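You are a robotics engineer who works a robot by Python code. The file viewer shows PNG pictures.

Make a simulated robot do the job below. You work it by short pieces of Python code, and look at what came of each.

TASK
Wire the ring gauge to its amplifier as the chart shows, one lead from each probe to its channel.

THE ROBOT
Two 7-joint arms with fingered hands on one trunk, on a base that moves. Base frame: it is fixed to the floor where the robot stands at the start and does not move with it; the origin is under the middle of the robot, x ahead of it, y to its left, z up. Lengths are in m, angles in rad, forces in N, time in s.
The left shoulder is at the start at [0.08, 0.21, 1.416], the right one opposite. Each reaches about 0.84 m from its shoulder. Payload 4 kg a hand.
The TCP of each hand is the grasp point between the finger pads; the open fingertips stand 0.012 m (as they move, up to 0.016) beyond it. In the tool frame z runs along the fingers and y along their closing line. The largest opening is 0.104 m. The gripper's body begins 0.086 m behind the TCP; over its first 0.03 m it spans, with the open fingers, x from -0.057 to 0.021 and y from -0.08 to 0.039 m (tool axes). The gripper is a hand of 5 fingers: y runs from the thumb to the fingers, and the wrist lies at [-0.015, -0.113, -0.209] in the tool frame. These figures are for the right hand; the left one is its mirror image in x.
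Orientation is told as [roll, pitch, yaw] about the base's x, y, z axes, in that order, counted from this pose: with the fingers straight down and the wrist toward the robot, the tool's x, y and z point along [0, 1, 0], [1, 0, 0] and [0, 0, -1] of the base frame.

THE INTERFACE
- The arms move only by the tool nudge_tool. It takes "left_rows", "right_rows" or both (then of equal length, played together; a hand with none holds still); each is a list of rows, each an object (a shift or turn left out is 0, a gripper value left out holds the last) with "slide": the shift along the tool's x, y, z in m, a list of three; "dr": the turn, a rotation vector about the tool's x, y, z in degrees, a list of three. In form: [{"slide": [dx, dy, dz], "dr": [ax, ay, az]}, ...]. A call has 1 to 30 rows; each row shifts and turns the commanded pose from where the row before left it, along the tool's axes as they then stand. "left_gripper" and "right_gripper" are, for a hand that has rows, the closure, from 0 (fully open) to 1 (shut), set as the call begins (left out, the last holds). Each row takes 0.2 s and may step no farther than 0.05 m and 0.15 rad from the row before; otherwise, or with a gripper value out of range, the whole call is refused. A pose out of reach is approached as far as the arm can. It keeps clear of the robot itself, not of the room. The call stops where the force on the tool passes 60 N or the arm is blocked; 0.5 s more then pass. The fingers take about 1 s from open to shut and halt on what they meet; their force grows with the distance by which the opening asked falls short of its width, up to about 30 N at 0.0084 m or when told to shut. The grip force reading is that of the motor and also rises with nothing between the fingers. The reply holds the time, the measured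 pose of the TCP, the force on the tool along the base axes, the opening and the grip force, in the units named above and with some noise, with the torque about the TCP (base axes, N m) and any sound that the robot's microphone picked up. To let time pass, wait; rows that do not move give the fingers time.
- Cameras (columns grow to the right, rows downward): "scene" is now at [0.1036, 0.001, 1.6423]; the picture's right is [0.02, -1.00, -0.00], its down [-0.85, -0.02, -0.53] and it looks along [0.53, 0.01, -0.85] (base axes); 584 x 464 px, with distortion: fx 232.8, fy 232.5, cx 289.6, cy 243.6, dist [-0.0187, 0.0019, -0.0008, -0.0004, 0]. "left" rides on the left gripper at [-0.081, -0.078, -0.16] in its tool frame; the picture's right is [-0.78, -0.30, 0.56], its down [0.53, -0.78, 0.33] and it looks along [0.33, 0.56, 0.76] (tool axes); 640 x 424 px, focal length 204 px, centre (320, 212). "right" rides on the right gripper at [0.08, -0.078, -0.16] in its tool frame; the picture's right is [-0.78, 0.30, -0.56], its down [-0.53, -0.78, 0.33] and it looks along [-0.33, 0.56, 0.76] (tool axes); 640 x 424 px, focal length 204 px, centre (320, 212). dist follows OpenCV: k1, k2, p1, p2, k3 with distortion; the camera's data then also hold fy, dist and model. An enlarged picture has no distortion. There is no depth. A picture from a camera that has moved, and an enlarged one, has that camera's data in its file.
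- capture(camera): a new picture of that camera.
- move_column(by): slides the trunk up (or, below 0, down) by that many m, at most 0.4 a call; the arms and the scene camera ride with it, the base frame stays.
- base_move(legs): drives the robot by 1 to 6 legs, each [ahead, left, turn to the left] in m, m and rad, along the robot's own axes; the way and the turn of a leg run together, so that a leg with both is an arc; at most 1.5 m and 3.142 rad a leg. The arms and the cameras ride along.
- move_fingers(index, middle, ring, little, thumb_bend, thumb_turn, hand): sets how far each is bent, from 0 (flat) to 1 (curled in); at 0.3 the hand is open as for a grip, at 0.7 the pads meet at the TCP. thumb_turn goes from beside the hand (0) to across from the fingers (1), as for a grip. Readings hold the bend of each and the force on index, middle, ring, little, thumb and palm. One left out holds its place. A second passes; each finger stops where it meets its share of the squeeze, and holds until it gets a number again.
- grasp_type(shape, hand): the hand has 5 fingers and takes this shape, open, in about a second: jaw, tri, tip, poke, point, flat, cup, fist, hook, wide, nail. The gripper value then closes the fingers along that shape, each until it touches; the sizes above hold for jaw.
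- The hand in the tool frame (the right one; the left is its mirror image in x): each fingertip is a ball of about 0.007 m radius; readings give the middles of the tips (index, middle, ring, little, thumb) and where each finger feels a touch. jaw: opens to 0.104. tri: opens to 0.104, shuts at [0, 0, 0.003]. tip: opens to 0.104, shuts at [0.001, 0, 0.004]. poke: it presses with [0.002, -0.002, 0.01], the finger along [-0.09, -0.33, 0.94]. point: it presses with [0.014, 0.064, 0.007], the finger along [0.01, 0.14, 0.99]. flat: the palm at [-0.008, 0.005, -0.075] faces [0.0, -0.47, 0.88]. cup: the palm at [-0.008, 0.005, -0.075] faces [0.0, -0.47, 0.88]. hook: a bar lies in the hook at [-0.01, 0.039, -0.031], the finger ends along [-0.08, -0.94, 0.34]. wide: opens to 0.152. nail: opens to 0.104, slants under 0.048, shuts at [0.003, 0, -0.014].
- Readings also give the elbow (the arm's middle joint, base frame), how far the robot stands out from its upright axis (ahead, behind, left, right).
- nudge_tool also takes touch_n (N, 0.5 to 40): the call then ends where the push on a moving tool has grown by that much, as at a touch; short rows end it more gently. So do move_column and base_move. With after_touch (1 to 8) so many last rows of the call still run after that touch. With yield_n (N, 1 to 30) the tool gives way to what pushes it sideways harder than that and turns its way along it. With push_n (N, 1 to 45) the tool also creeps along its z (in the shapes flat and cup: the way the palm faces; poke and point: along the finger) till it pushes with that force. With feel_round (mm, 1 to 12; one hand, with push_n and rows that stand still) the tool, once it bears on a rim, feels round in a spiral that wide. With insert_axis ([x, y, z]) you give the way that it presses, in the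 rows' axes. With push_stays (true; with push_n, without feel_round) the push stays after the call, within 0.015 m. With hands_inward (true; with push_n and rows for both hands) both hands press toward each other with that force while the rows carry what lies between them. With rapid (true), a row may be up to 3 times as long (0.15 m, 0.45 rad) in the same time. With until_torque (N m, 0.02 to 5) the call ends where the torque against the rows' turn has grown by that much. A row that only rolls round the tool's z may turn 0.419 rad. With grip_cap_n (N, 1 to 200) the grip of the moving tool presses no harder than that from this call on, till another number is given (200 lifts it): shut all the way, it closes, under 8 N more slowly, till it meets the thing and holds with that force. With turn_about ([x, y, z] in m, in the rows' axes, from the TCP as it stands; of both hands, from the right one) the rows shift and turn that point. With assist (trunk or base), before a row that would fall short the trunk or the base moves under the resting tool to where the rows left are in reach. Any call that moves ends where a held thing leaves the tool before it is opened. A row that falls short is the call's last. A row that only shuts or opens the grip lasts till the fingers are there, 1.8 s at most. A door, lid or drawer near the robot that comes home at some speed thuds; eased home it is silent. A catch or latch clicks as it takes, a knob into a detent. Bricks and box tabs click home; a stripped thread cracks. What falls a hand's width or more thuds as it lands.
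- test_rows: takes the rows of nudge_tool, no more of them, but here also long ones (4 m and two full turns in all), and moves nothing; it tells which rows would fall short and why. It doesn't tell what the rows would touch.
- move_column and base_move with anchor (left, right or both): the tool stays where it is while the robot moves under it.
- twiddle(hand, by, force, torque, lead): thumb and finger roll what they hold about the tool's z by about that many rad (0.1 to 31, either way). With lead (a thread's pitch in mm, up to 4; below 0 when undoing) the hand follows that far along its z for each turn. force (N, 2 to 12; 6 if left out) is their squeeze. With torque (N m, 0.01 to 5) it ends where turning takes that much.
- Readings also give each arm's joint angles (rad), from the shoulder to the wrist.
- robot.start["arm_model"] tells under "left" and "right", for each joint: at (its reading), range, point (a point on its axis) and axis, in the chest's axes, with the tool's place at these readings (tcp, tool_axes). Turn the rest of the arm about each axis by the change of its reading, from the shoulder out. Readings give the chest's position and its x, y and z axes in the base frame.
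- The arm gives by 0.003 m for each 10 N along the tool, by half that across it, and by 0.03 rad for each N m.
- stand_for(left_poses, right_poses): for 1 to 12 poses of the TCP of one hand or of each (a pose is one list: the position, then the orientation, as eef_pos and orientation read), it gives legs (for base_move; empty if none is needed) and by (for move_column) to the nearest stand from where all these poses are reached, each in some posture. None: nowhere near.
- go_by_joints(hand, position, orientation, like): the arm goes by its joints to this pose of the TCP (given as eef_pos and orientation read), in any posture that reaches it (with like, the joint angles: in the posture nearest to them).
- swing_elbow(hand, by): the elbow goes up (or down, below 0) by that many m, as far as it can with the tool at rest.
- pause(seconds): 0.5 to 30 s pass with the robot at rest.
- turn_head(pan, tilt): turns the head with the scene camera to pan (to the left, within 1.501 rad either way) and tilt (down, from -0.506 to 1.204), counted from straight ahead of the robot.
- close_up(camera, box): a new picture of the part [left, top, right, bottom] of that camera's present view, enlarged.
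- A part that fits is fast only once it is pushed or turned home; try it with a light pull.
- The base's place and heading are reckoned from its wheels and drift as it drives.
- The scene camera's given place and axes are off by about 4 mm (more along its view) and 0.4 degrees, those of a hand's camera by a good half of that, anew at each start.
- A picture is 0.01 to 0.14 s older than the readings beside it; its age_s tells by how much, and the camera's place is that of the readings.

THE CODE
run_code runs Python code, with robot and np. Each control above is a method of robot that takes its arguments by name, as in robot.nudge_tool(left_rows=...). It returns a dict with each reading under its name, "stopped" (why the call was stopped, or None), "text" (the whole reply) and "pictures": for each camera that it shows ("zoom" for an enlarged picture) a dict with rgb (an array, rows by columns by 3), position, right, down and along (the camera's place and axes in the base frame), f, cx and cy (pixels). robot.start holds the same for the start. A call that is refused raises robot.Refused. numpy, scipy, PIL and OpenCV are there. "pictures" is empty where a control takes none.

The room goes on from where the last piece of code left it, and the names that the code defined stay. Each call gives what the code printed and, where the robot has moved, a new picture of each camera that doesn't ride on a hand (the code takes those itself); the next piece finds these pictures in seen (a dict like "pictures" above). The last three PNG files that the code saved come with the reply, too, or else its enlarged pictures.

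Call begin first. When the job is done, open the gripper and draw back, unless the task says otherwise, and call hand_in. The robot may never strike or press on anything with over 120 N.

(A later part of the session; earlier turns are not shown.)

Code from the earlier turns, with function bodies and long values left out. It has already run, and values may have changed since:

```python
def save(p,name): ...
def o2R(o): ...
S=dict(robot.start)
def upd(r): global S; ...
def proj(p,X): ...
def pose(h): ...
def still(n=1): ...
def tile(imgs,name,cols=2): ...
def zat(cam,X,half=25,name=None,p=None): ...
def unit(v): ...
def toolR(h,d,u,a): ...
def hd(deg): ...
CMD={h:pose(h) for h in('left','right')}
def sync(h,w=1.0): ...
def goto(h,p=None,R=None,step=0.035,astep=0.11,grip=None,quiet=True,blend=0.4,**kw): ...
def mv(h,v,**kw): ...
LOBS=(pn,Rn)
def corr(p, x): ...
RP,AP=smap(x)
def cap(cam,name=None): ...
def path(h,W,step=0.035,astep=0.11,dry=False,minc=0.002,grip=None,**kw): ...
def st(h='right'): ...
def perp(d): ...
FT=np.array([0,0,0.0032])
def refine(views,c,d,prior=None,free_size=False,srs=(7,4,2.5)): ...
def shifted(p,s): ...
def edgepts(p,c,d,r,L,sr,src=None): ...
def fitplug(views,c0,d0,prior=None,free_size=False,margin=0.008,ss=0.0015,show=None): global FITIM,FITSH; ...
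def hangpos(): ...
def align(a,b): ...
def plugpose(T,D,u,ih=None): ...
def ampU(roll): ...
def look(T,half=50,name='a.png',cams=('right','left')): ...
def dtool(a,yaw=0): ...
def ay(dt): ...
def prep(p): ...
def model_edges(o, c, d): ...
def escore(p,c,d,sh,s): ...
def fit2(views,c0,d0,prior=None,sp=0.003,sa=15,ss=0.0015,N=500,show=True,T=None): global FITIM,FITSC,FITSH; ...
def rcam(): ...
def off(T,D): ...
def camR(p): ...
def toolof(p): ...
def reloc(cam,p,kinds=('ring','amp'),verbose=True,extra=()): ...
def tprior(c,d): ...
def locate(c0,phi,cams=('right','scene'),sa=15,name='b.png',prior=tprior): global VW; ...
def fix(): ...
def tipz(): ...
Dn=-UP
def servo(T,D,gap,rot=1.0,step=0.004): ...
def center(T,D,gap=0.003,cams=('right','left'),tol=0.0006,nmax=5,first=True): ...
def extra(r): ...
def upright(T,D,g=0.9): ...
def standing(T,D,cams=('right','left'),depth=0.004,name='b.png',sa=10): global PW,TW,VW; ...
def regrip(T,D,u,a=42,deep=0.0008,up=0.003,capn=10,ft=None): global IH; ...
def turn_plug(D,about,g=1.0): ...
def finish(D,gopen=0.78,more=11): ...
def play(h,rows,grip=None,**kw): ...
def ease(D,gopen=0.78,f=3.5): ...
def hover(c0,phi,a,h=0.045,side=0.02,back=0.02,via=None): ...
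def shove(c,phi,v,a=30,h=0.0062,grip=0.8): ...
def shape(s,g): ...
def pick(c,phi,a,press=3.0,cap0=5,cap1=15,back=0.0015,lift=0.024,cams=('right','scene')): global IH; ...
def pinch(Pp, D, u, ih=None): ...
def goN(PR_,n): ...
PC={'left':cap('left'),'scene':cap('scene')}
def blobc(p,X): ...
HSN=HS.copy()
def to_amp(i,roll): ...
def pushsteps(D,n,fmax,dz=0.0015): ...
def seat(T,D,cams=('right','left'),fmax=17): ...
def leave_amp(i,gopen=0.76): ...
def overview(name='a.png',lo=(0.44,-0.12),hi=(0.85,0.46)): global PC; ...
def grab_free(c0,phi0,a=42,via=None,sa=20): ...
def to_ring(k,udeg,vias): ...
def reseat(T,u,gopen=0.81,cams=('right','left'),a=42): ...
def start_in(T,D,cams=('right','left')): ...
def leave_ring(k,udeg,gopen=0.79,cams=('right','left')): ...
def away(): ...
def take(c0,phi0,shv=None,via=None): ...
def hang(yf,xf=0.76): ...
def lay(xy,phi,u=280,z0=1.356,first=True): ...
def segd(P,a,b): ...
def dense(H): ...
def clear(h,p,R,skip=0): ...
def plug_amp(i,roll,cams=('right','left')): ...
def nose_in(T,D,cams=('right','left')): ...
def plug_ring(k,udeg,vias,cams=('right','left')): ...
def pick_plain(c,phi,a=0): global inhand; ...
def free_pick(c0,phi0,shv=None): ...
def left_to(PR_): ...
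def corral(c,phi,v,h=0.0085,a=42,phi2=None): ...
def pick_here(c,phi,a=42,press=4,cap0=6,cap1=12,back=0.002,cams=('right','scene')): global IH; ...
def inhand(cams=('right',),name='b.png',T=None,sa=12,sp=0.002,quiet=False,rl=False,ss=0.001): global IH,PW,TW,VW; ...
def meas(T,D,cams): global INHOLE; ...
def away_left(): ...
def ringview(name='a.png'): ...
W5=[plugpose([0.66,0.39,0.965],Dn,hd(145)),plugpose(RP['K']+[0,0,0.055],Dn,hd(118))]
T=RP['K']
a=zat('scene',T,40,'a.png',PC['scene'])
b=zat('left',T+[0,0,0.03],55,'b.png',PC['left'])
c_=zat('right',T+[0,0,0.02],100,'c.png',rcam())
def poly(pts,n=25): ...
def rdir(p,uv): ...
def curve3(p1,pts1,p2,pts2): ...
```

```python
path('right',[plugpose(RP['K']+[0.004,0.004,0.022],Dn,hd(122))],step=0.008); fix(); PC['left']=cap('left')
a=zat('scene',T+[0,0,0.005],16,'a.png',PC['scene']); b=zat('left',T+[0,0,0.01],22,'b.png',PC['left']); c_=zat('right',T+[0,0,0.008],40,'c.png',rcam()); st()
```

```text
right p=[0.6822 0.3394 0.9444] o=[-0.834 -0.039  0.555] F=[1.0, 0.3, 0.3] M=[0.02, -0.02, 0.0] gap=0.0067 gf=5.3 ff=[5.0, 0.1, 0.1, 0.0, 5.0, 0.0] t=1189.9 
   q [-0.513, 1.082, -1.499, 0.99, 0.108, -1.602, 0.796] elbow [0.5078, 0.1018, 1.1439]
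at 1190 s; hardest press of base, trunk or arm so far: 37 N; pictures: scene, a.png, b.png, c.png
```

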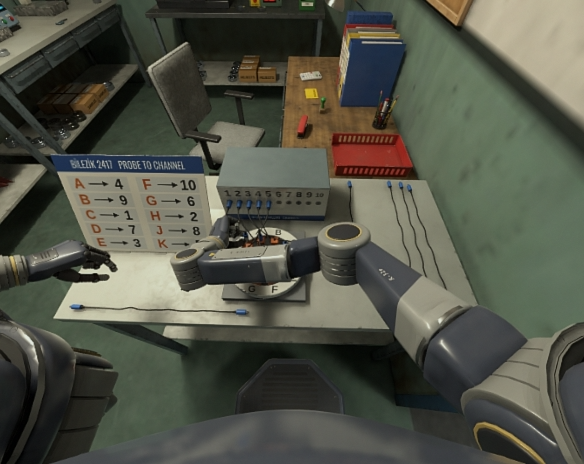

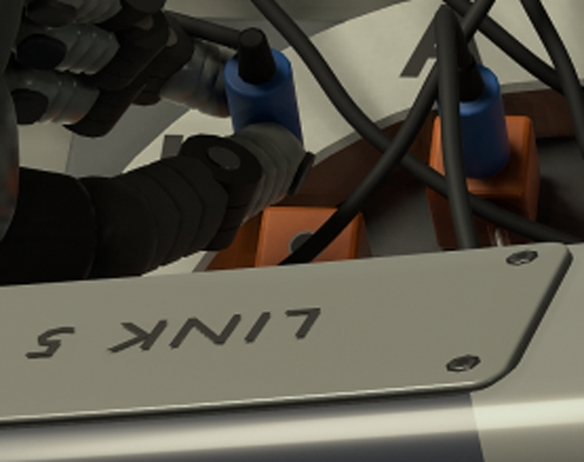

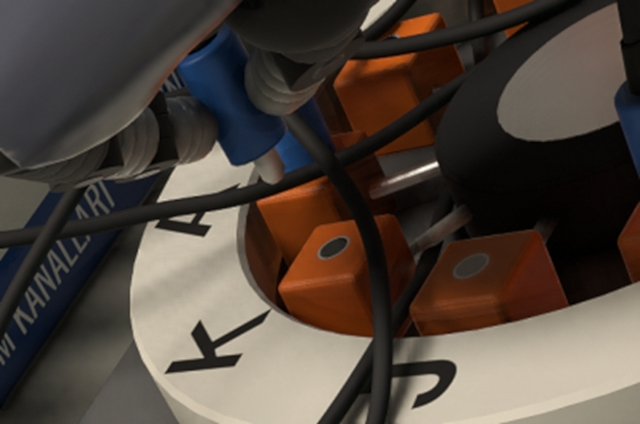

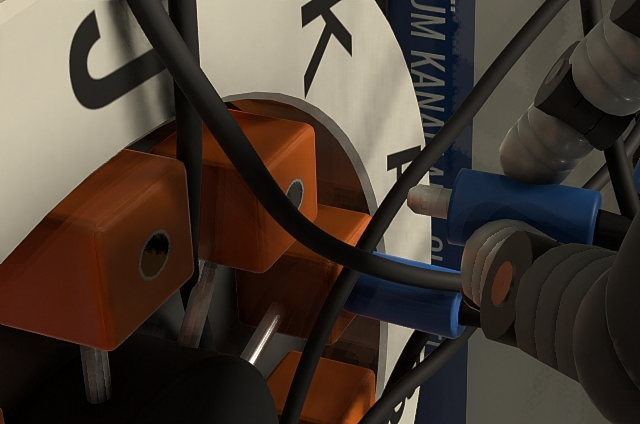

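```python
sc=[(440,85),(415,125),(385,167),(350,207),(320,238),(292,262)]
_=curve3(a,sc,b,[(288,118),(320,150),(345,185),(365,225),(378,270),(383,320),(382,370),(377,420)])
_=curve3(a,sc,c_,[(460,282),(410,275),(360,261),(320,242),(290,218),(260,180),(220,125),(180,70),(145,10)])
for p in (a,b,c_): print(proj(p,T).round(0))
```

```text
(440, 85) []
(415, 125) []
(385, 167) [[0.687, 0.311, 0.914]]
(350, 207) [[0.679, 0.318, 0.911]]
(320, 238) [[0.673, 0.325, 0.908]]
(292, 262) [[0.668, 0.331, 0.906]]
(440, 85) [[0.705, 0.3, 0.919]]
(415, 125) [[0.697, 0.306, 0.915]]
(385, 167) [[0.689, 0.312, 0.911]]
(350, 207) [[0.681, 0.319, 0.907], [0.726, 0.333, 0.837]]
(320, 238) [[0.676, 0.326, 0.903], [0.694, 0.331, 0.875]]
(292, 262) []
[305. 244.]
[336. 252.]
[293. 208.]
at 1190 s; hardest press of base, trunk or arm so far: 37 N; pictures: none, as the robot has not moved
```

```python
C3=('right','scene','left')
inhand(('right','left'),T=T,rl=True,sa=12,name=None); off(T,Dn)
servo(T+0.005*hd(42),Dn,0.004,step=0.004); inhand(('right','left'),T=T,rl=True,sa=8,name=None); e=off(T,Dn)
mv('right',Dn*(-0.0035-e@Dn),blend=0)
mv('right',hd(222)*0.019,step=0.003,blend=0); play('right',still(5)); print(S['right_contact_force'])
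c0_=zat('right',T+[0,0,0.008],40,None,rcam())
mv('right',hd(42)*0.016,step=0.003,blend=0); mv('right',[0,0,0.012],step=0.004,blend=0); play('right',still(3))
a=zat('scene',T+[0,0,0.005],16,'a.png',PC['scene']); b=zat('left',T+[0,0,0.01],22,None,PC['left']); c_=zat('right',T+[0,0,0.008],40,'c.png',rcam()); tile([c0_['rgb'],b['rgb']],'b.png')
```

```text
in tool [-1.2 -1.9  4.8] a,yaw [25.7 -9.9] [(42.7, 0.0), (42.7, 0.0), (42.6, 0.2)] shift [[0.5, -0.4]]
tip-socket mm: along -23.2 lateral [-3.   7.6  0. ] tilt [-15.1   9.6   0. ]
in tool [-1.8 -1.7  4.4] a,yaw [33.7 -7.5] [(26.2, 0.0), (26.2, 0.0), (26.1, 0.1)] shift [[0.0, 0.2]]
tip-socket mm: along -6.2 lateral [8.6 1.5 0. ] tilt [ 6.3 -5.3  0. ]
[-0.2, 0.4, 0.7]
at 1199 s; hardest press of base, trunk or arm so far: 37 N; pictures: scene, a.png, c.png, b.png
```

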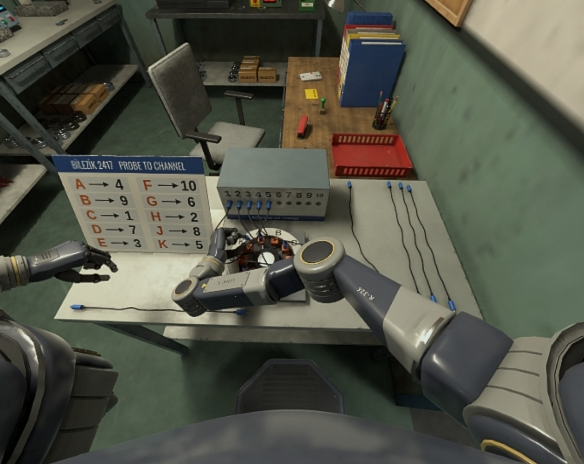

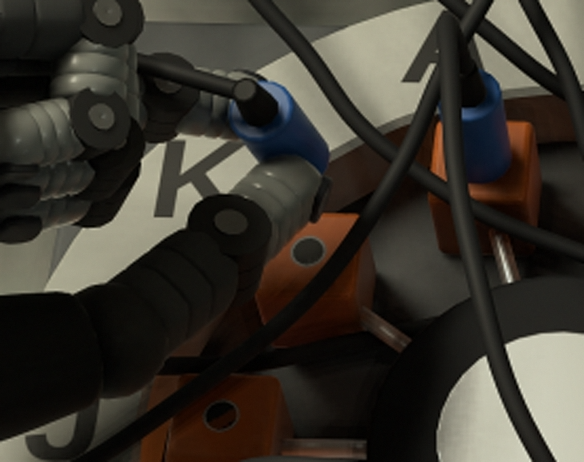

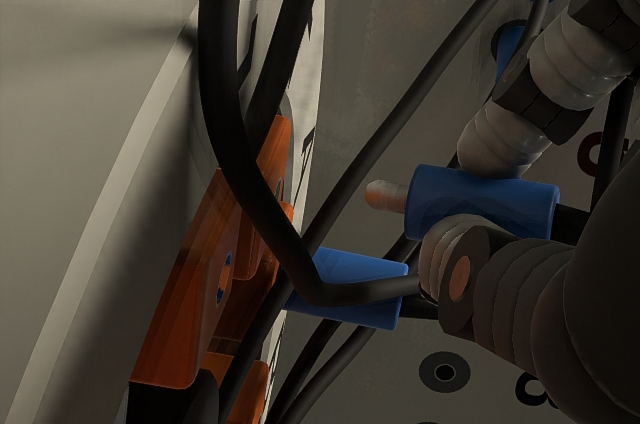

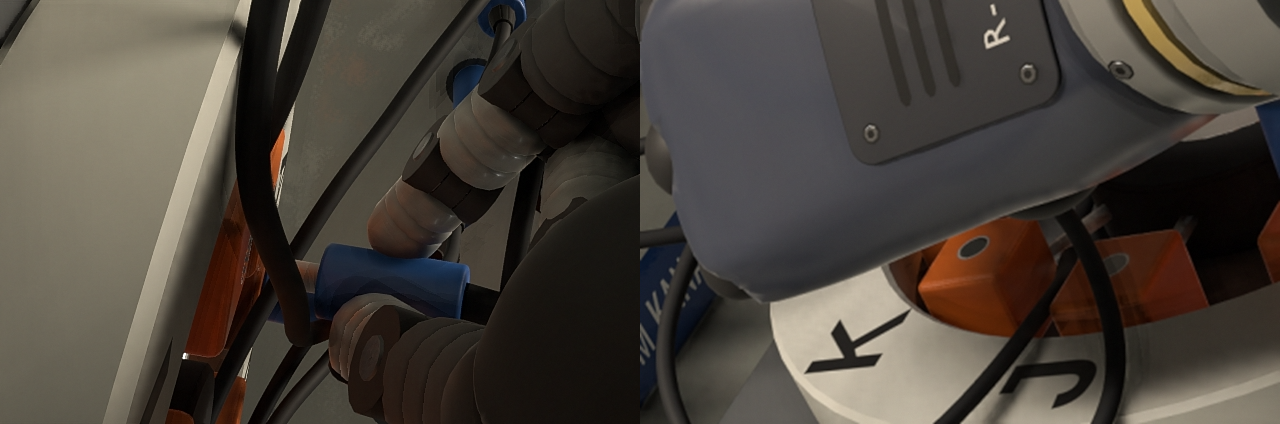

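```python
print({k:round(v,3) for k,v in clear('right',*pose('right')).items() if v<0.04})
IH=(np.array([-0.0015,-0.0016,0.0043]),dtool(40,-3))
C2=('right','scene')
inhand(C2,T=T,rl=True,sa=12); off(T,Dn); st()
```

```text
{'table': 0.04, 'chart': 0.032, 'ring': 0.023, 'chart2': 0.037, 'plugs': 0.014}
in tool [-2.8 -0.8  6.1] a,yaw [37.  -6.6] [(50.1, 0.0), (50.1, 0.0), (50.1, 0.0)] shift [[0.1, 0.0]]
tip-socket mm: along -15.1 lateral [ 9.  -1.4  0. ] tilt [ 8.8 -7.4  0. ]
right p=[0.6814 0.3377 0.9334] o=[-1.12  -0.175  0.59 ] F=[-0.4, -0.5, 0.1] M=[0.0, 0.01, 0.01] gap=0.0067 gf=5.3 ff=[5.0, 0.1, 0.0, 0.1, 4.9, 0.1] t=1198.9 
   q [-0.693, 1.031, -1.637, 0.747, -0.04, -1.653, 0.888] elbow [0.4763, 0.1366, 1.1375]
at 1199 s; hardest press of base, trunk or arm so far: 37 N; pictures: b.png
```

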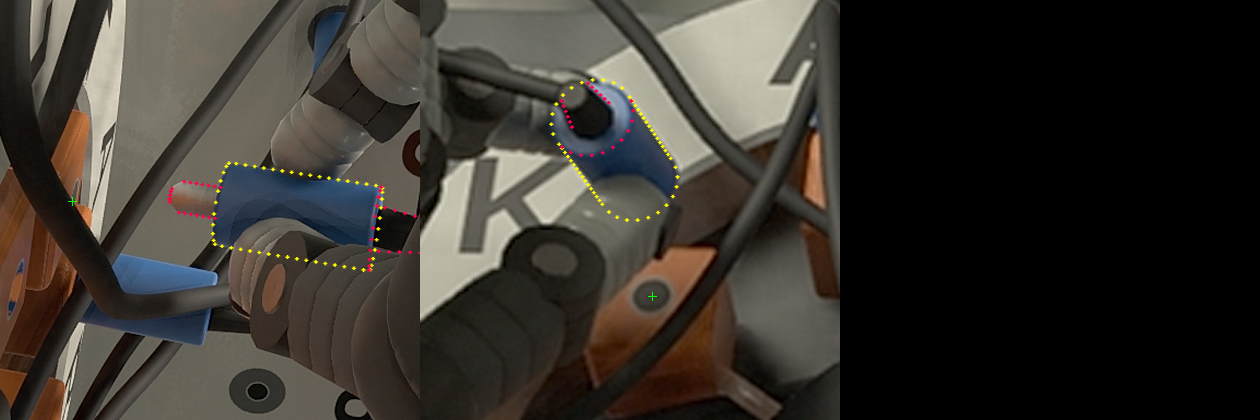

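```python
servo(T,Dn,0.009,step=0.004); inhand(C2,T=T,rl=True,sa=8); off(T,Dn); st()
print('clear at home',{k_:round(v,3) for k_,v in clear('right',pose('right')[0]+Dn*0.018,pose('right')[1]).items() if v<0.02})
```

```text
in tool [-2.5 -1.3  5.2] a,yaw [36.7 -6.3] [(49.2, 0.0), (49.2, 0.0), (49.2, 0.0)] shift [[-0.1, 0.3]]
tip-socket mm: along -9.4 lateral [-1.5  1.   0. ] tilt [0.3 0.3 0. ]
right p=[0.6755 0.3383 0.9308] o=[-0.928 -0.119  0.563] F=[-0.2, 0.0, -0.6] M=[-0.01, 0.01, 0.01] gap=0.0067 gf=5.8 ff=[5.0, 0.0, 0.0, 0.0, 4.9, 0.0] t=1200.7 
   q [-0.571, 1.037, -1.567, 0.925, 0.012, -1.623, 0.883] elbow [0.4971, 0.1097, 1.1396]
clear at home {'ring': 0.006, 'plugs': 0.008}
at 1201 s; hardest press of base, trunk or arm so far: 37 N; pictures: scene, b.png
```

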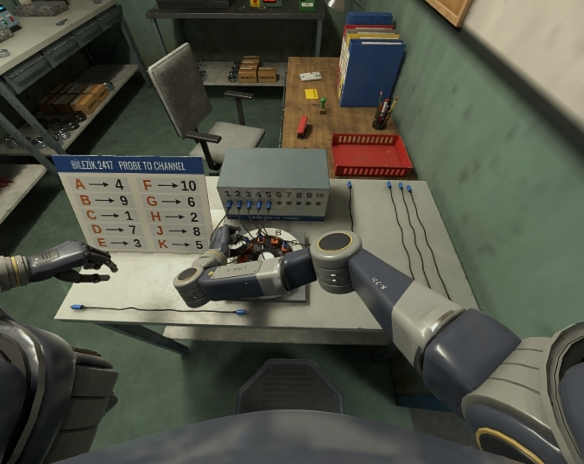

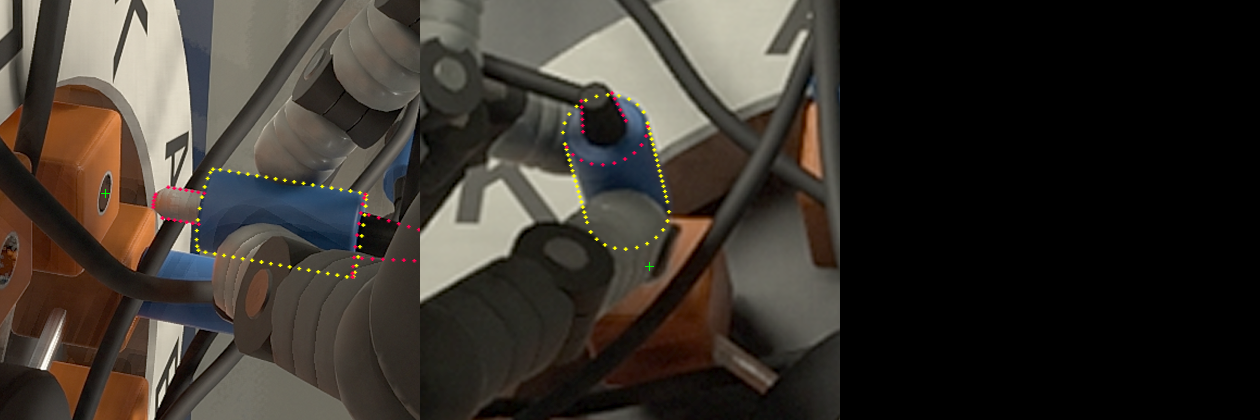

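```python
ok=start_in(T,Dn,C2); print(ok); st()
```

```text
tip-socket mm: along -6.1 lateral [ 0.4 -1.1  0. ] tilt [ 0.4 -0.2  0. ]
tip-socket mm: along -3.1 lateral [0.4 0.2 0. ] tilt [ 0.6 -0.1  0. ]
tip-socket mm: along -3.1 lateral [0.4 0.2 0. ] tilt [ 0.6 -0.1  0. ]
STOPPED: stopped in row 2 (right hand): the held thing left the tool; the commanded pose is now the measured one
  push [(2.2, 1.1, 5.6), (-0.6, 0.8, 0.0)]
tip-socket mm: along 3.7 lateral [ 0.  -0.9  0. ] tilt [ 8.7 -4.9  0. ]
   deep 0.6 along -0.9
True
right p=[0.6757 0.3346 0.9161] o=[-0.926 -0.11   0.564] F=[0.4, 0.7, -0.6] M=[-0.01, -0.03, 0.02] gap=0.0 gf=9.0 ff=[0.0, 0.1, 0.0, 0.0, 0.1, 0.1] t=1205.8 
   q [-0.576, 1.019, -1.566, 0.899, 0.007, -1.599, 0.892] elbow [0.4896, 0.108, 1.1322]
at 1206 s; hardest press of base, trunk or arm so far: 37 N; pictures: scene, b.png
```

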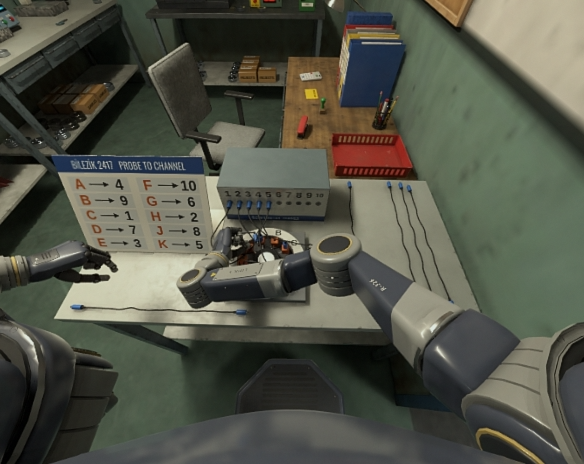

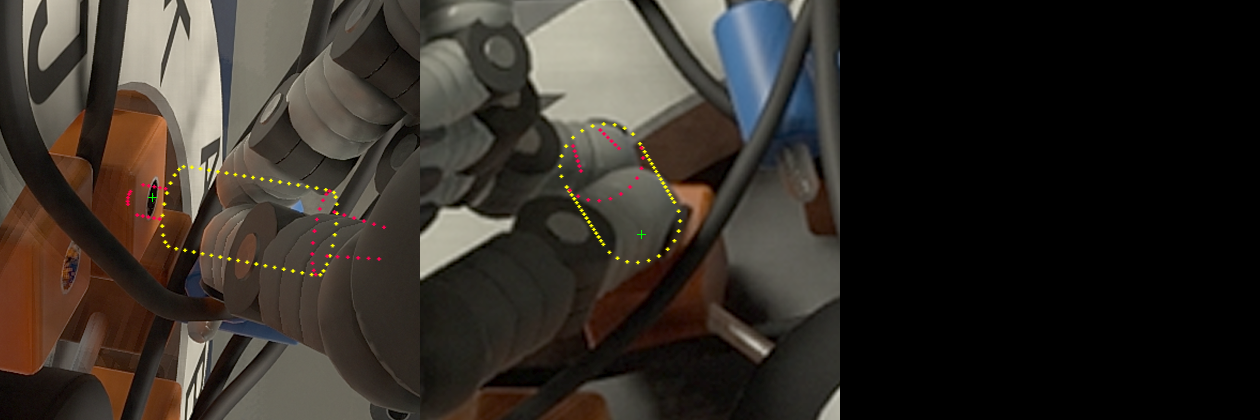

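```python
upd(robot.pause(seconds=1)); PC['scene']=cap('scene'); PC['left']=cap('left')
a=zat('scene',[0.70,0.31,0.92],28,'a.png',PC['scene']); b=zat('left',[0.68,0.34,0.92],45,'b.png',PC['left']); c_=zat('right',[0.69,0.31,0.92],70,'c.png',rcam())
```

```text
at 1208 s; hardest press of base, trunk or arm so far: 37 N; pictures: scene, a.png, b.png, c.png
```

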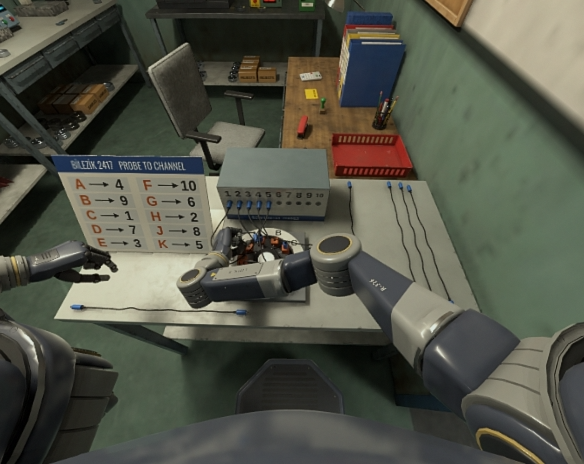

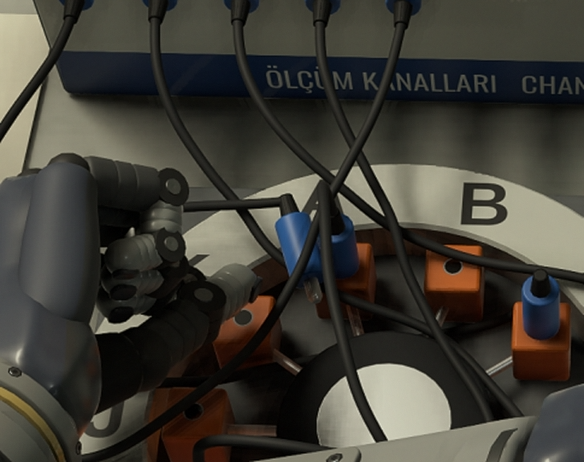

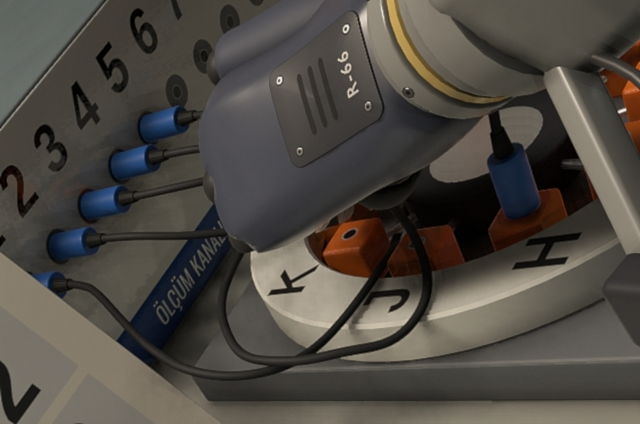

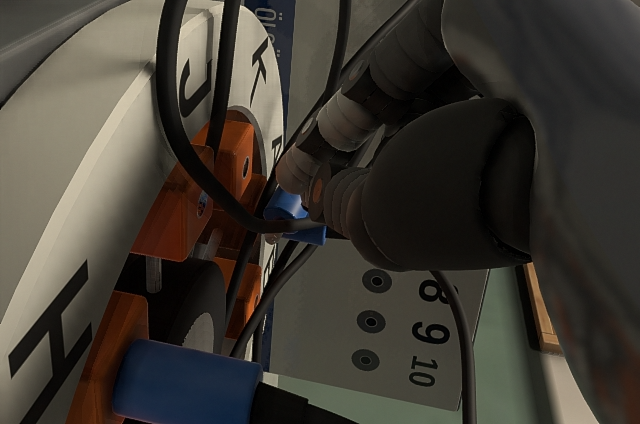

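```python
fix(); P,R=CMD['right']; u=hd(135)
path('right',[(P+u*0.03+[0,0,0.006],R),(P+u*0.07+[0,0,0.02],R)],step=0.006,minc=-0.01); print(S['right_contact_force'])
a=zat('scene',[0.69,0.33,0.92],32,'a.png',PC['scene']); c_=zat('right',[0.69,0.33,0.92],90,'c.png',rcam())
ihn=(np.array([0.0025,-0.0016,-0.0125]),dtool(24))
sh=S['right_shape']; S['right_shape']='nail'
for k in 'KJGFDB':
    print(k,[(u_,round(min(clear('right',*plugpose(RP[k]+0.009*Dn,Dn,hd(u_),ihn)).values())*1000)) for u_ in range(80,280,15)])
S['right_shape']=sh; print(HSN.round(3).tolist())
```

```text
[-0.5, -0.1, 1.1]
K [(80, -1), (95, 8), (110, 8), (125, 5), (140, -9), (155, -10), (170, -12), (185, -24), (200, -24), (215, -24), (230, -20), (245, -19), (260, -21), (275, -44)]
J [(80, 8), (95, -1), (110, -9), (125, -15), (140, -20), (155, -20), (170, -13), (185, -5), (200, -15), (215, -24), (230, -24), (245, -24), (260, -24), (275, -24)]
G [(80, -7), (95, -12), (110, -11), (125, -12), (140, -5), (155, 4), (170, 8), (185, 8), (200, 8), (215, 8), (230, 8), (245, 3), (260, -8), (275, -13)]
F [(80, -3), (95, 7), (110, 8), (125, 5), (140, 8), (155, 8), (170, 8), (185, 8), (200, 1), (215, -8), (230, -14), (245, -19), (260, -21), (275, -13)]
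D [(80, -24), (95, -24), (110, -19), (125, -17), (140, -11), (155, -1), (170, -1), (185, -7), (200, -10), (215, -10), (230, -14), (245, -6), (260, 2), (275, -1)]
B [(80, -9), (95, -7), (110, -24), (125, -24), (140, -24), (155, -24), (170, -24), (185, -24), (200, -15), (215, -9), (230, -1), (245, -2), (260, -18), (275, -55)]
[[0.002, 0.013, -0.014, 0.007], [0.002, -0.014, -0.015, 0.008], [0.003, 0.033, -0.022, 0.009], [0.005, 0.045, -0.05, 0.012], [0.002, -0.038, -0.019, 0.01], [0.0, -0.035, -0.05, 0.022], [-0.01, 0.0, -0.045, 0.01], [-0.03, 0.0, -0.055, 0.012], [-0.04, 0.005, -0.065, 0.012], [-0.045, 0.015, -0.08, 0.014], [-0.035, -0.02, -0.1, 0.025], [0.0, -0.02, -0.1, 0.025], [-0.015, -0.06, -0.14, 0.042], [-0.015, -0.113, -0.209, 0.055], [0.08, -0.078, -0.16, 0.028], [0.04, -0.09, -0.18, 0.015]]
at 1212 s; hardest press of base, trunk or arm so far: 37 N; pictures: scene, a.png, c.png
```

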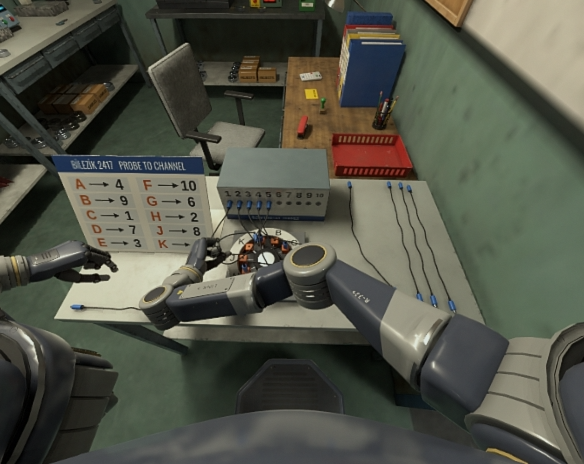

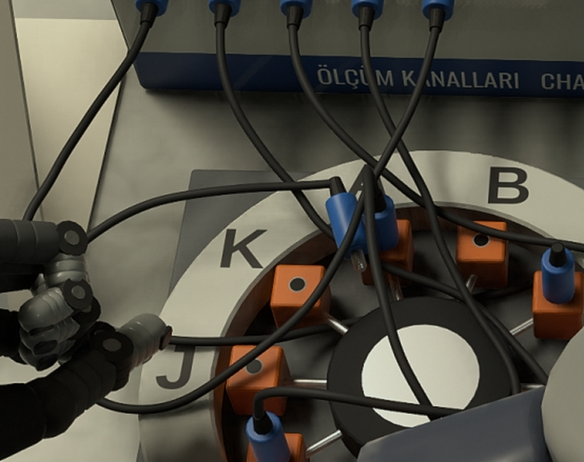

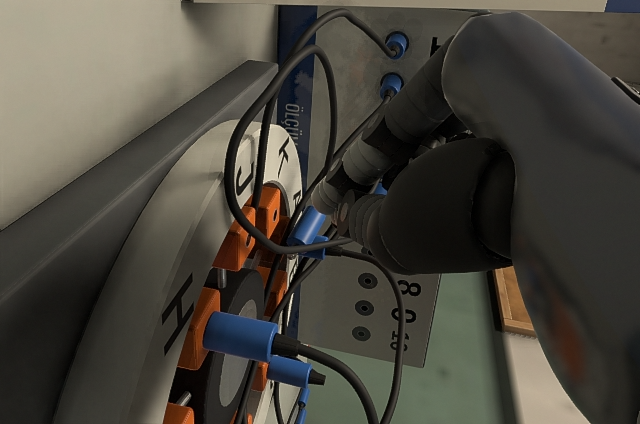

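```python
Rk=toolR('right',Dn,hd(112),48)
path('right',[(np.array([0.665,0.385,0.975]),Rk)],step=0.012,astep=0.06); play('right',still(1)); PC['left']=cap('left')
c0=np.array([0.705,0.308,0.915]); VW=[]
for cam in C3:
    p=rcam() if cam=='right' else PC[cam]
    z=zat(cam,c0,16 if cam!='right' else 36,None,p); VW.append(corr(z,reloc(cam,p,verbose=True)[0]))
for z,n in zip(VW,'abc'): save(z,n+'.png')
```

```text
right reloc ['F', 'G', 'K', 9, 10] [ 0.1 -0.3  0.2  0.   0.5  1.4] maxres 0.1
scene reloc ['F', 6, 7, 8, 9, 10] [ 0.1 -0.2  0.4  0.4 -0.2 -0.7] maxres 0.3
left reloc ['F', 'G'] [ 0.2  0.6 -0.1 -1.   1.4  1.2] maxres 0.2
at 1224 s; hardest press of base, trunk or arm so far: 37 N; pictures: scene, a.png, b.png, c.png
```

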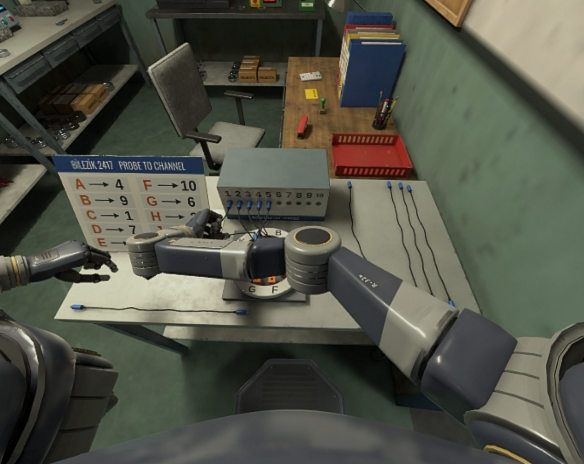

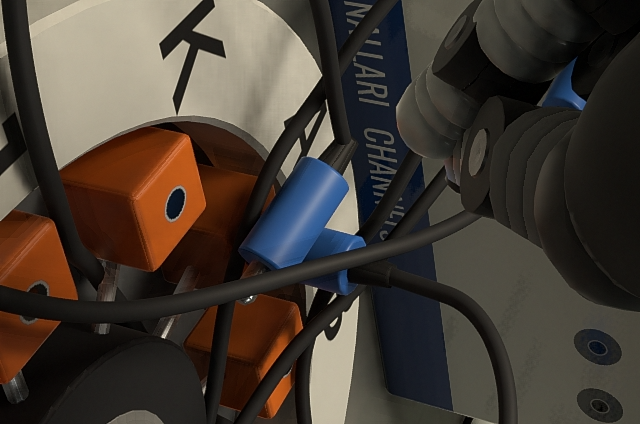

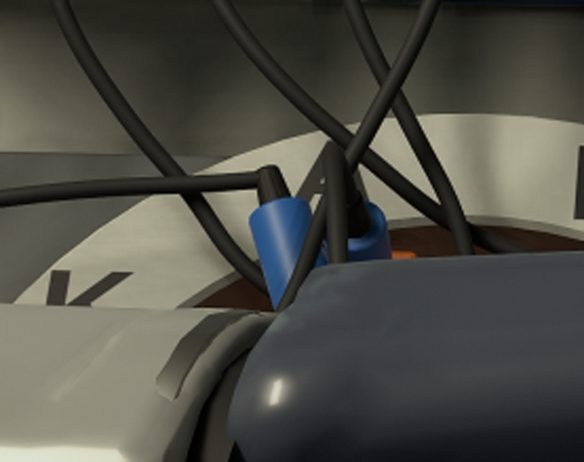

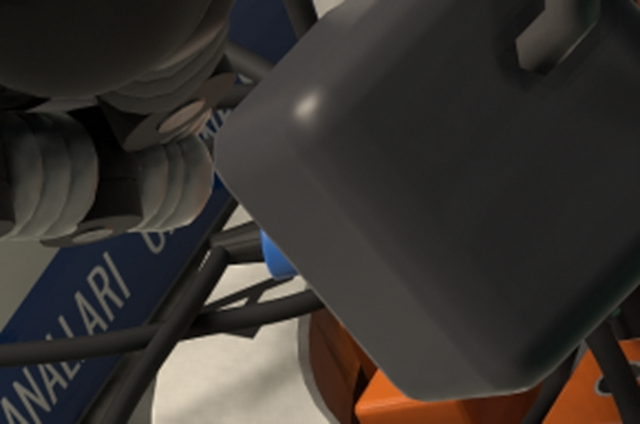

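```python
fix(); P,R=CMD['right']
path('right',[(P+[-0.01,0,0.11],R),plugpose([0.58,0.15,1.10],Dn,hd(185),(FT,dtool(42))),plugpose([0.60,0.10,1.05],Dn,hd(200),(FT,dtool(42)))],step=0.035,grip=0.79); fix()
left_to(LOBS); PC['scene']=cap('scene'); X0=np.array([0.70,0.36,0.92])
a=zat('scene',X0,30,'a.png',PC['scene']); b=zat('left',X0,60,'b.png',PC['left']); st(); st('left'); print(S['left_shape'])
```

```text
right p=[0.5977 0.0988 1.075 ] o=[-0.84  -0.003  1.917] F=[0.7, -0.3, -0.3] M=[0.0, -0.02, 0.02] gap=0.0209 gf=0.0 ff=[0.0, 0.0, 0.1, 0.0, 0.0, 0.0] t=1232.9 
   q [1.311, 1.41, -1.784, 2.173, 1.744, -0.532, -1.583] elbow [0.3267, -0.3047, 1.2492]
left p=[0.5673 0.5127 0.9717] o=[-0.081 -0.278 -0.734] F=[-0.4, -0.4, 0.1] M=[-0.02, -0.03, 0.0] gap=0.0115 gf=0.0 ff=[0.0, 0.0, 0.0, 0.0, 0.0, 0.0] t=1232.9 
   q [1.424, 0.265, -0.634, 1.796, 1.138, -1.808, -1.108] elbow [0.2655, 0.4729, 0.9957]
tip
at 1233 s; hardest press of base, trunk or arm so far: 37 N; pictures: scene, a.png, b.png
```

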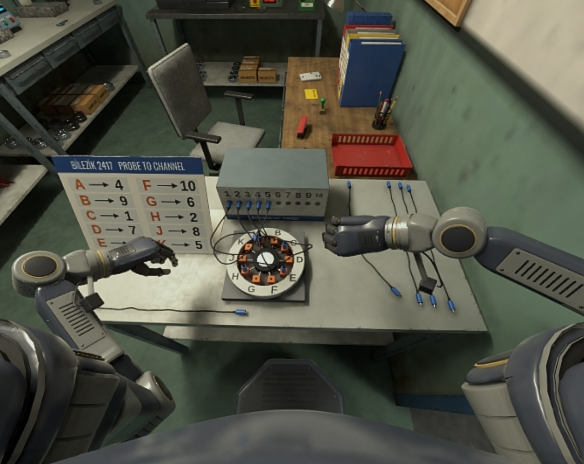

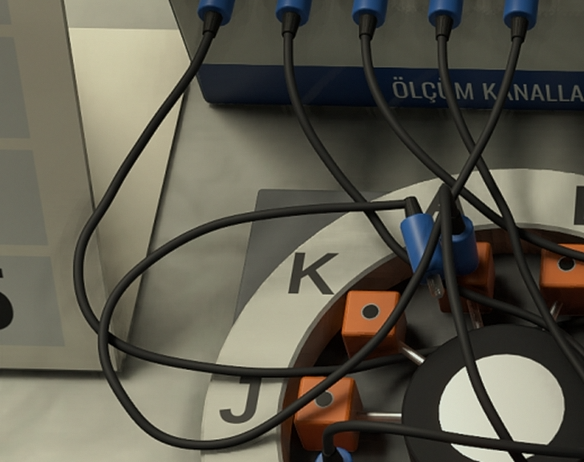

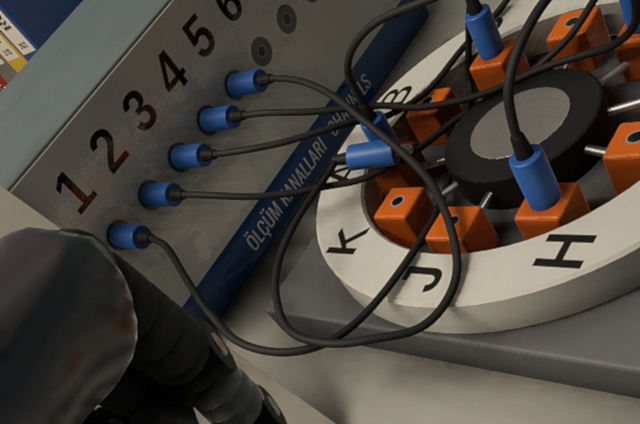

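```python
a=corr(a,reloc('scene',PC['scene'])[0]); b=corr(b,reloc('left',PC['left'])[0])
lp=[(334,160),(322,177),(305,203),(290,230),(279,260),(274,290),(280,322),(300,337),(340,342),(390,337),(425,323),(447,297),(457,265),(453,235),(443,205),(425,178),(400,150),(370,120),(335,95),(300,80),(270,78)]
o=curve3(a,[(403,205),(370,205),(330,207),(290,210),(250,215),(210,226),(170,245),(135,275),(108,320),(110,375),(140,425),(200,445),(260,428),(320,385),(370,335),(405,290),(430,240)],b,lp)
```

```text
scene reloc ['F', 'G', 'J', 'K', 6, 7, 8, 9, 10] [ 0.2 -0.2  0.6  0.2 -0.4 -0.6] maxres 0.3
left reloc ['F', 'G', 'K', 6, 7, 8, 9, 10] [ 0.8 -0.3  1.1 -0.3  2.9  1. ] maxres 0.2
(403, 205) [[0.823, 0.346, 0.769], [0.695, 0.311, 0.948]]
(370, 205) [[0.716, 0.33, 0.919], [0.808, 0.358, 0.79], [0.686, 0.321, 0.96]]
(330, 207) [[0.714, 0.346, 0.92], [0.788, 0.372, 0.816], [0.677, 0.334, 0.972]]
(290, 210) [[0.712, 0.362, 0.921], [0.767, 0.383, 0.843], [0.668, 0.345, 0.983]]
(250, 215) [[0.71, 0.379, 0.919], [0.744, 0.393, 0.872], [0.658, 0.356, 0.993]]
(210, 226) [[0.709, 0.396, 0.914], [0.717, 0.4, 0.902], [0.648, 0.367, 1.001]]
(170, 245) [[0.692, 0.407, 0.925], [0.697, 0.409, 0.917], [0.636, 0.378, 1.007]]
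(135, 275) [[0.655, 0.406, 0.959], [0.686, 0.423, 0.912], [0.621, 0.386, 1.011]]
(108, 320) [[0.62, 0.402, 0.984], [0.663, 0.429, 0.914], [0.604, 0.393, 1.008]]
(110, 375) [[0.64, 0.425, 0.91], [0.593, 0.395, 0.993]]
(140, 425) [[0.622, 0.412, 0.904], [0.59, 0.392, 0.963]]
(200, 445) [[0.616, 0.389, 0.899], [0.605, 0.383, 0.919]]
(260, 428) [[0.636, 0.373, 0.875], [0.623, 0.367, 0.9]]
(320, 385) [[0.681, 0.362, 0.831], [0.638, 0.344, 0.907]]
(370, 335) [[0.729, 0.35, 0.795], [0.659, 0.326, 0.911]]
(405, 290) [[0.77, 0.34, 0.771], [0.676, 0.313, 0.916]]
(430, 240) [[0.814, 0.334, 0.751], [0.693, 0.303, 0.926]]
at 1233 s; hardest press of base, trunk or arm so far: 37 N; pictures: 2304_zoom.png, 2305_zoom.png, 2306_zoom.png
```

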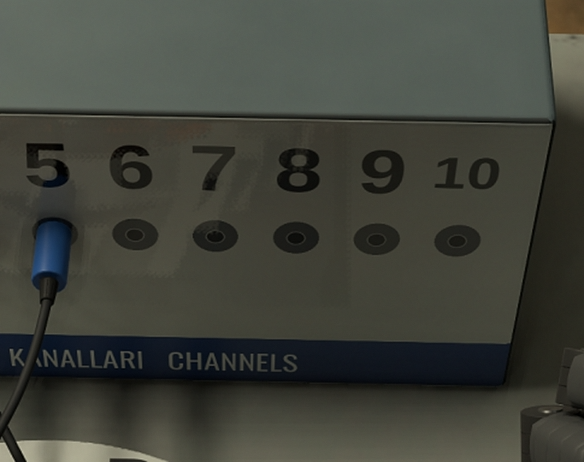

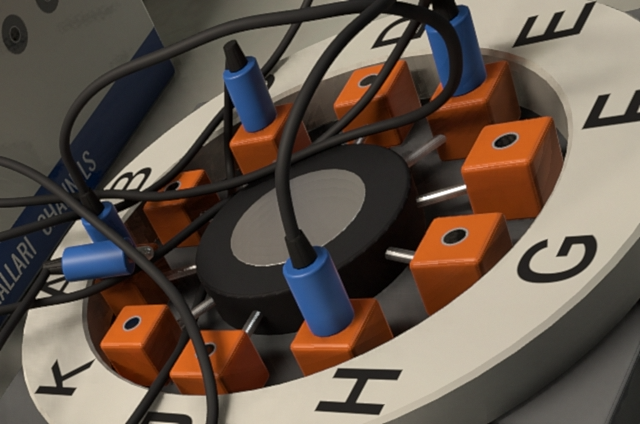

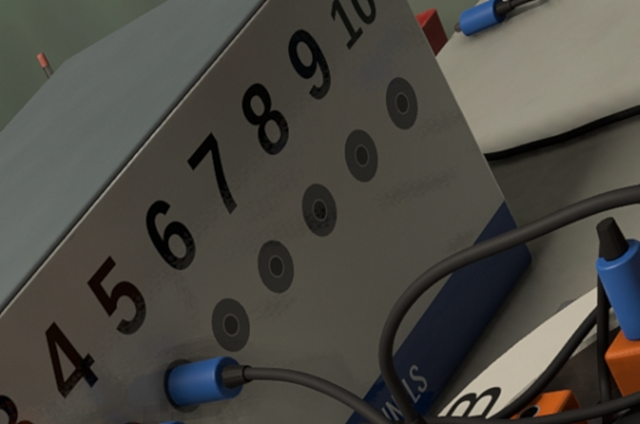

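```python
G0=np.array([0.713,0.355,0.9205]); RL=o2R([0,0,-0.1]); ftl=np.array([0,0,0.003])
sync('left'); W=[(G0+[-0.04,0.03,0.085]-RL@ftl,RL),(G0+[0,0,0.025]-RL@ftl,RL)]
path('left',W+[(G0-RL@ftl,RL)],dry=True)
path('left',W,step=0.02,grip=0.79); play('left',still(2)); PC['left']=cap('left')
a=zat('scene',G0,26,'a.png',PC['scene']); b=zat('left',G0+[0,0,0.01],50,'b.png',PC['left']); c_=zat('right',G0,35,'c.png',rcam()); st('left'); print(S['left_fingertips'])
```

```text
every row is in reach {'table': 0.062, 'chart': 0.042, 'wall': 0.645, 'ring': 0.017, 'cab': 0.597, 'chart2': 0.02, 'chart3': 0.025, 'amp': 0.058}
left p=[0.7103 0.3538 0.9484] o=[ 0.003  0.002 -0.1  ] F=[0.6, 0.4, 0.1] M=[0.01, -0.03, 0.02] gap=0.0223 gf=0.1 ff=[0.0, 0.0, 0.0, 0.1, 0.0, 0.0] t=1236.6 
   q [0.648, 0.475, -0.953, 1.749, 0.218, -1.388, 0.307] elbow [0.3607, 0.4986, 1.0178]
[[-0.0007, 0.0175, 0.0029], [0.0091, -0.0025, -0.0472], [0.0246, -0.0064, -0.0549], [0.0365, -0.008, -0.061], [-0.0001, -0.0186, 0.0031]]
at 1237 s; hardest press of base, trunk or arm so far: 37 N; pictures: scene, a.png, b.png, c.png
```

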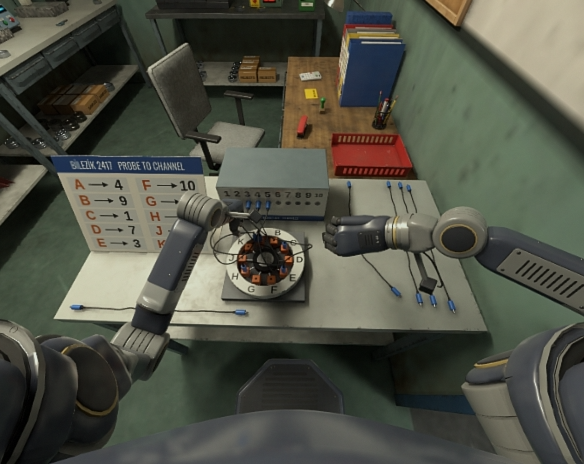

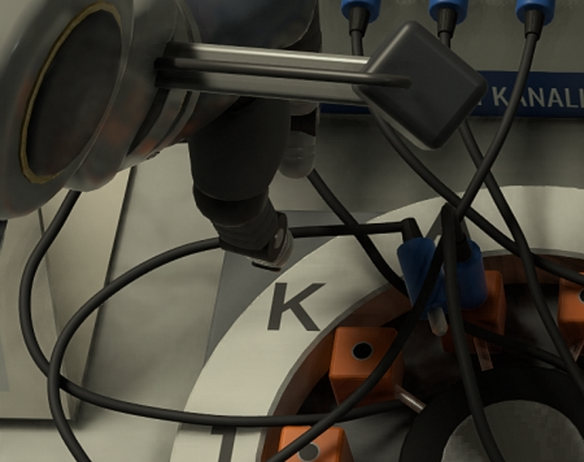

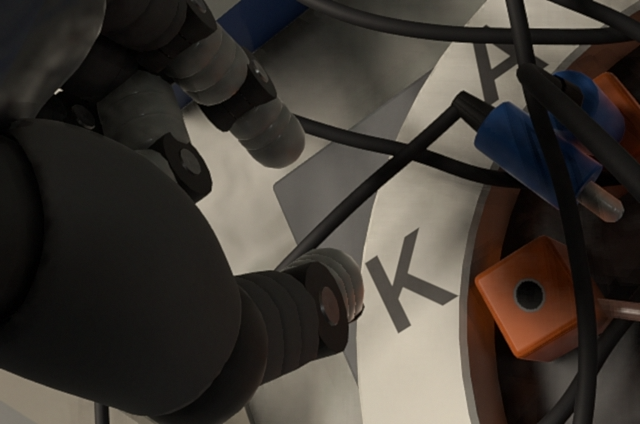

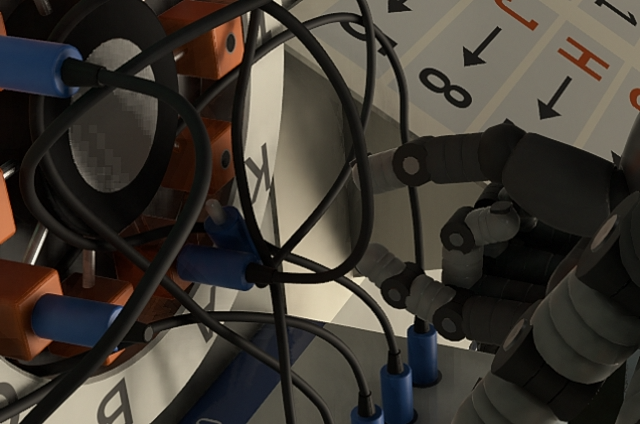

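```python
sync('left'); goto('left',G0+[0.0005,0.002,-0.0005]-RL@ftl,RL,step=0.005,blend=0); play('left',still(1))
r=play('left',still(3),grip=1.0,grip_cap_n=12); print(S['left_finger forces'],S['left_finger_gap'],S['left_contact_force'])
PC['left']=cap('left'); b=zat('left',G0,50,'b.png',PC['left']); c_=zat('right',G0,25,'c.png',rcam())
mv('left',[0.0,0.015,0.012],step=0.005,blend=0); play('left',still(1)); print(S['left_finger forces'],S['left_finger_gap'],S['left_contact_force'])
PC['left']=cap('left'); b=zat('left',G0,50,'a.png',PC['left'])
```

```text
[0.1, 0.0, 0.0, 0.1, 0.1, 0.0] 0.0 [-0.6, -0.9, -0.6]
[0.0, 0.1, 0.1, 0.0, 0.1, 0.0] 0.0 [0.5, 0.0, -0.4]
at 1242 s; hardest press of base, trunk or arm so far: 37 N; pictures: scene, b.png, c.png, a.png
```

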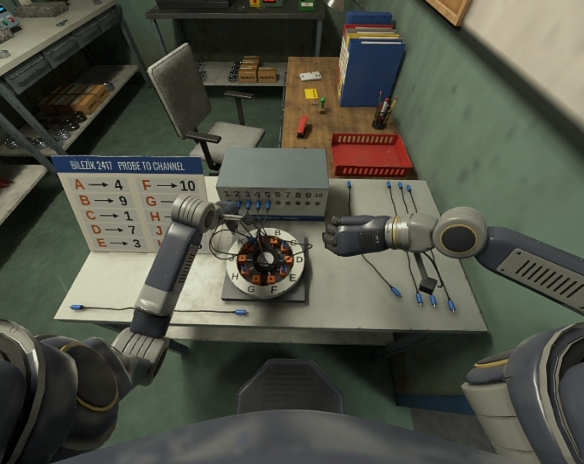

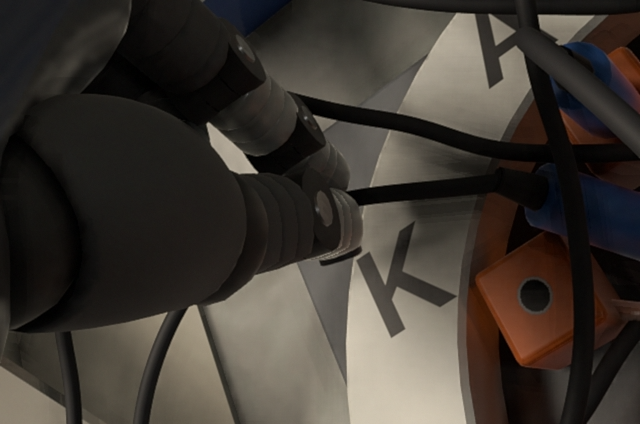

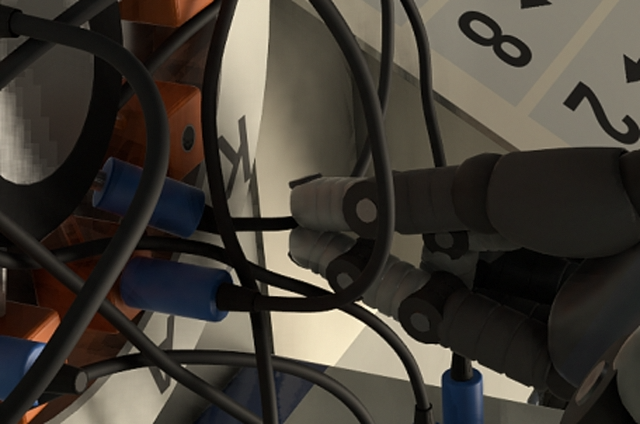

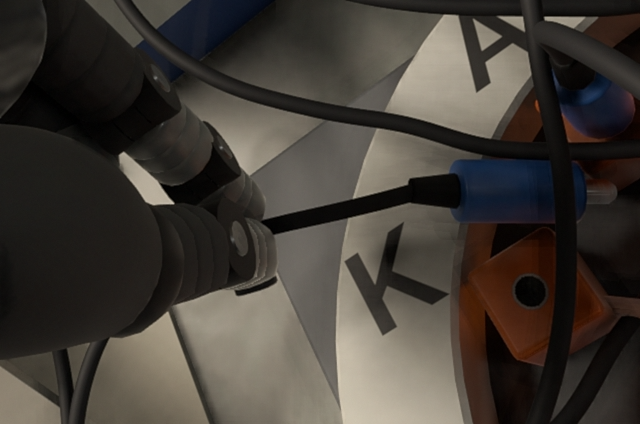

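```python
mv('left',[0.0,0.012,0.012],step=0.004,blend=0); mv('left',[-0.005,0.0,0.03],step=0.005,blend=0); play('left',still(2)); print(S['left_finger forces'],S['left_finger_gap'],S['left_contact_force'],S['left_fingertips'])
PC['left']=cap('left'); X=pose('left')[0]+[0,-0.02,-0.02]; b=zat('left',X,60,'a.png',PC['left']); c_=zat('right',X,30,'b.png',rcam())
```

```text
[0.0, 0.0, 0.0, 0.0, 0.0, 0.1] 0.0 [-1.1, 0.8, -0.1] [[-0.0012, 0.0075, 0.0043], [0.0099, -0.0022, -0.0595], [0.025, -0.0058, -0.0657], [0.0375, -0.0061, -0.0703], [0.0007, -0.0042, 0.0045]]
at 1247 s; hardest press of base, trunk or arm so far: 37 N; pictures: scene, a.png, b.png
```

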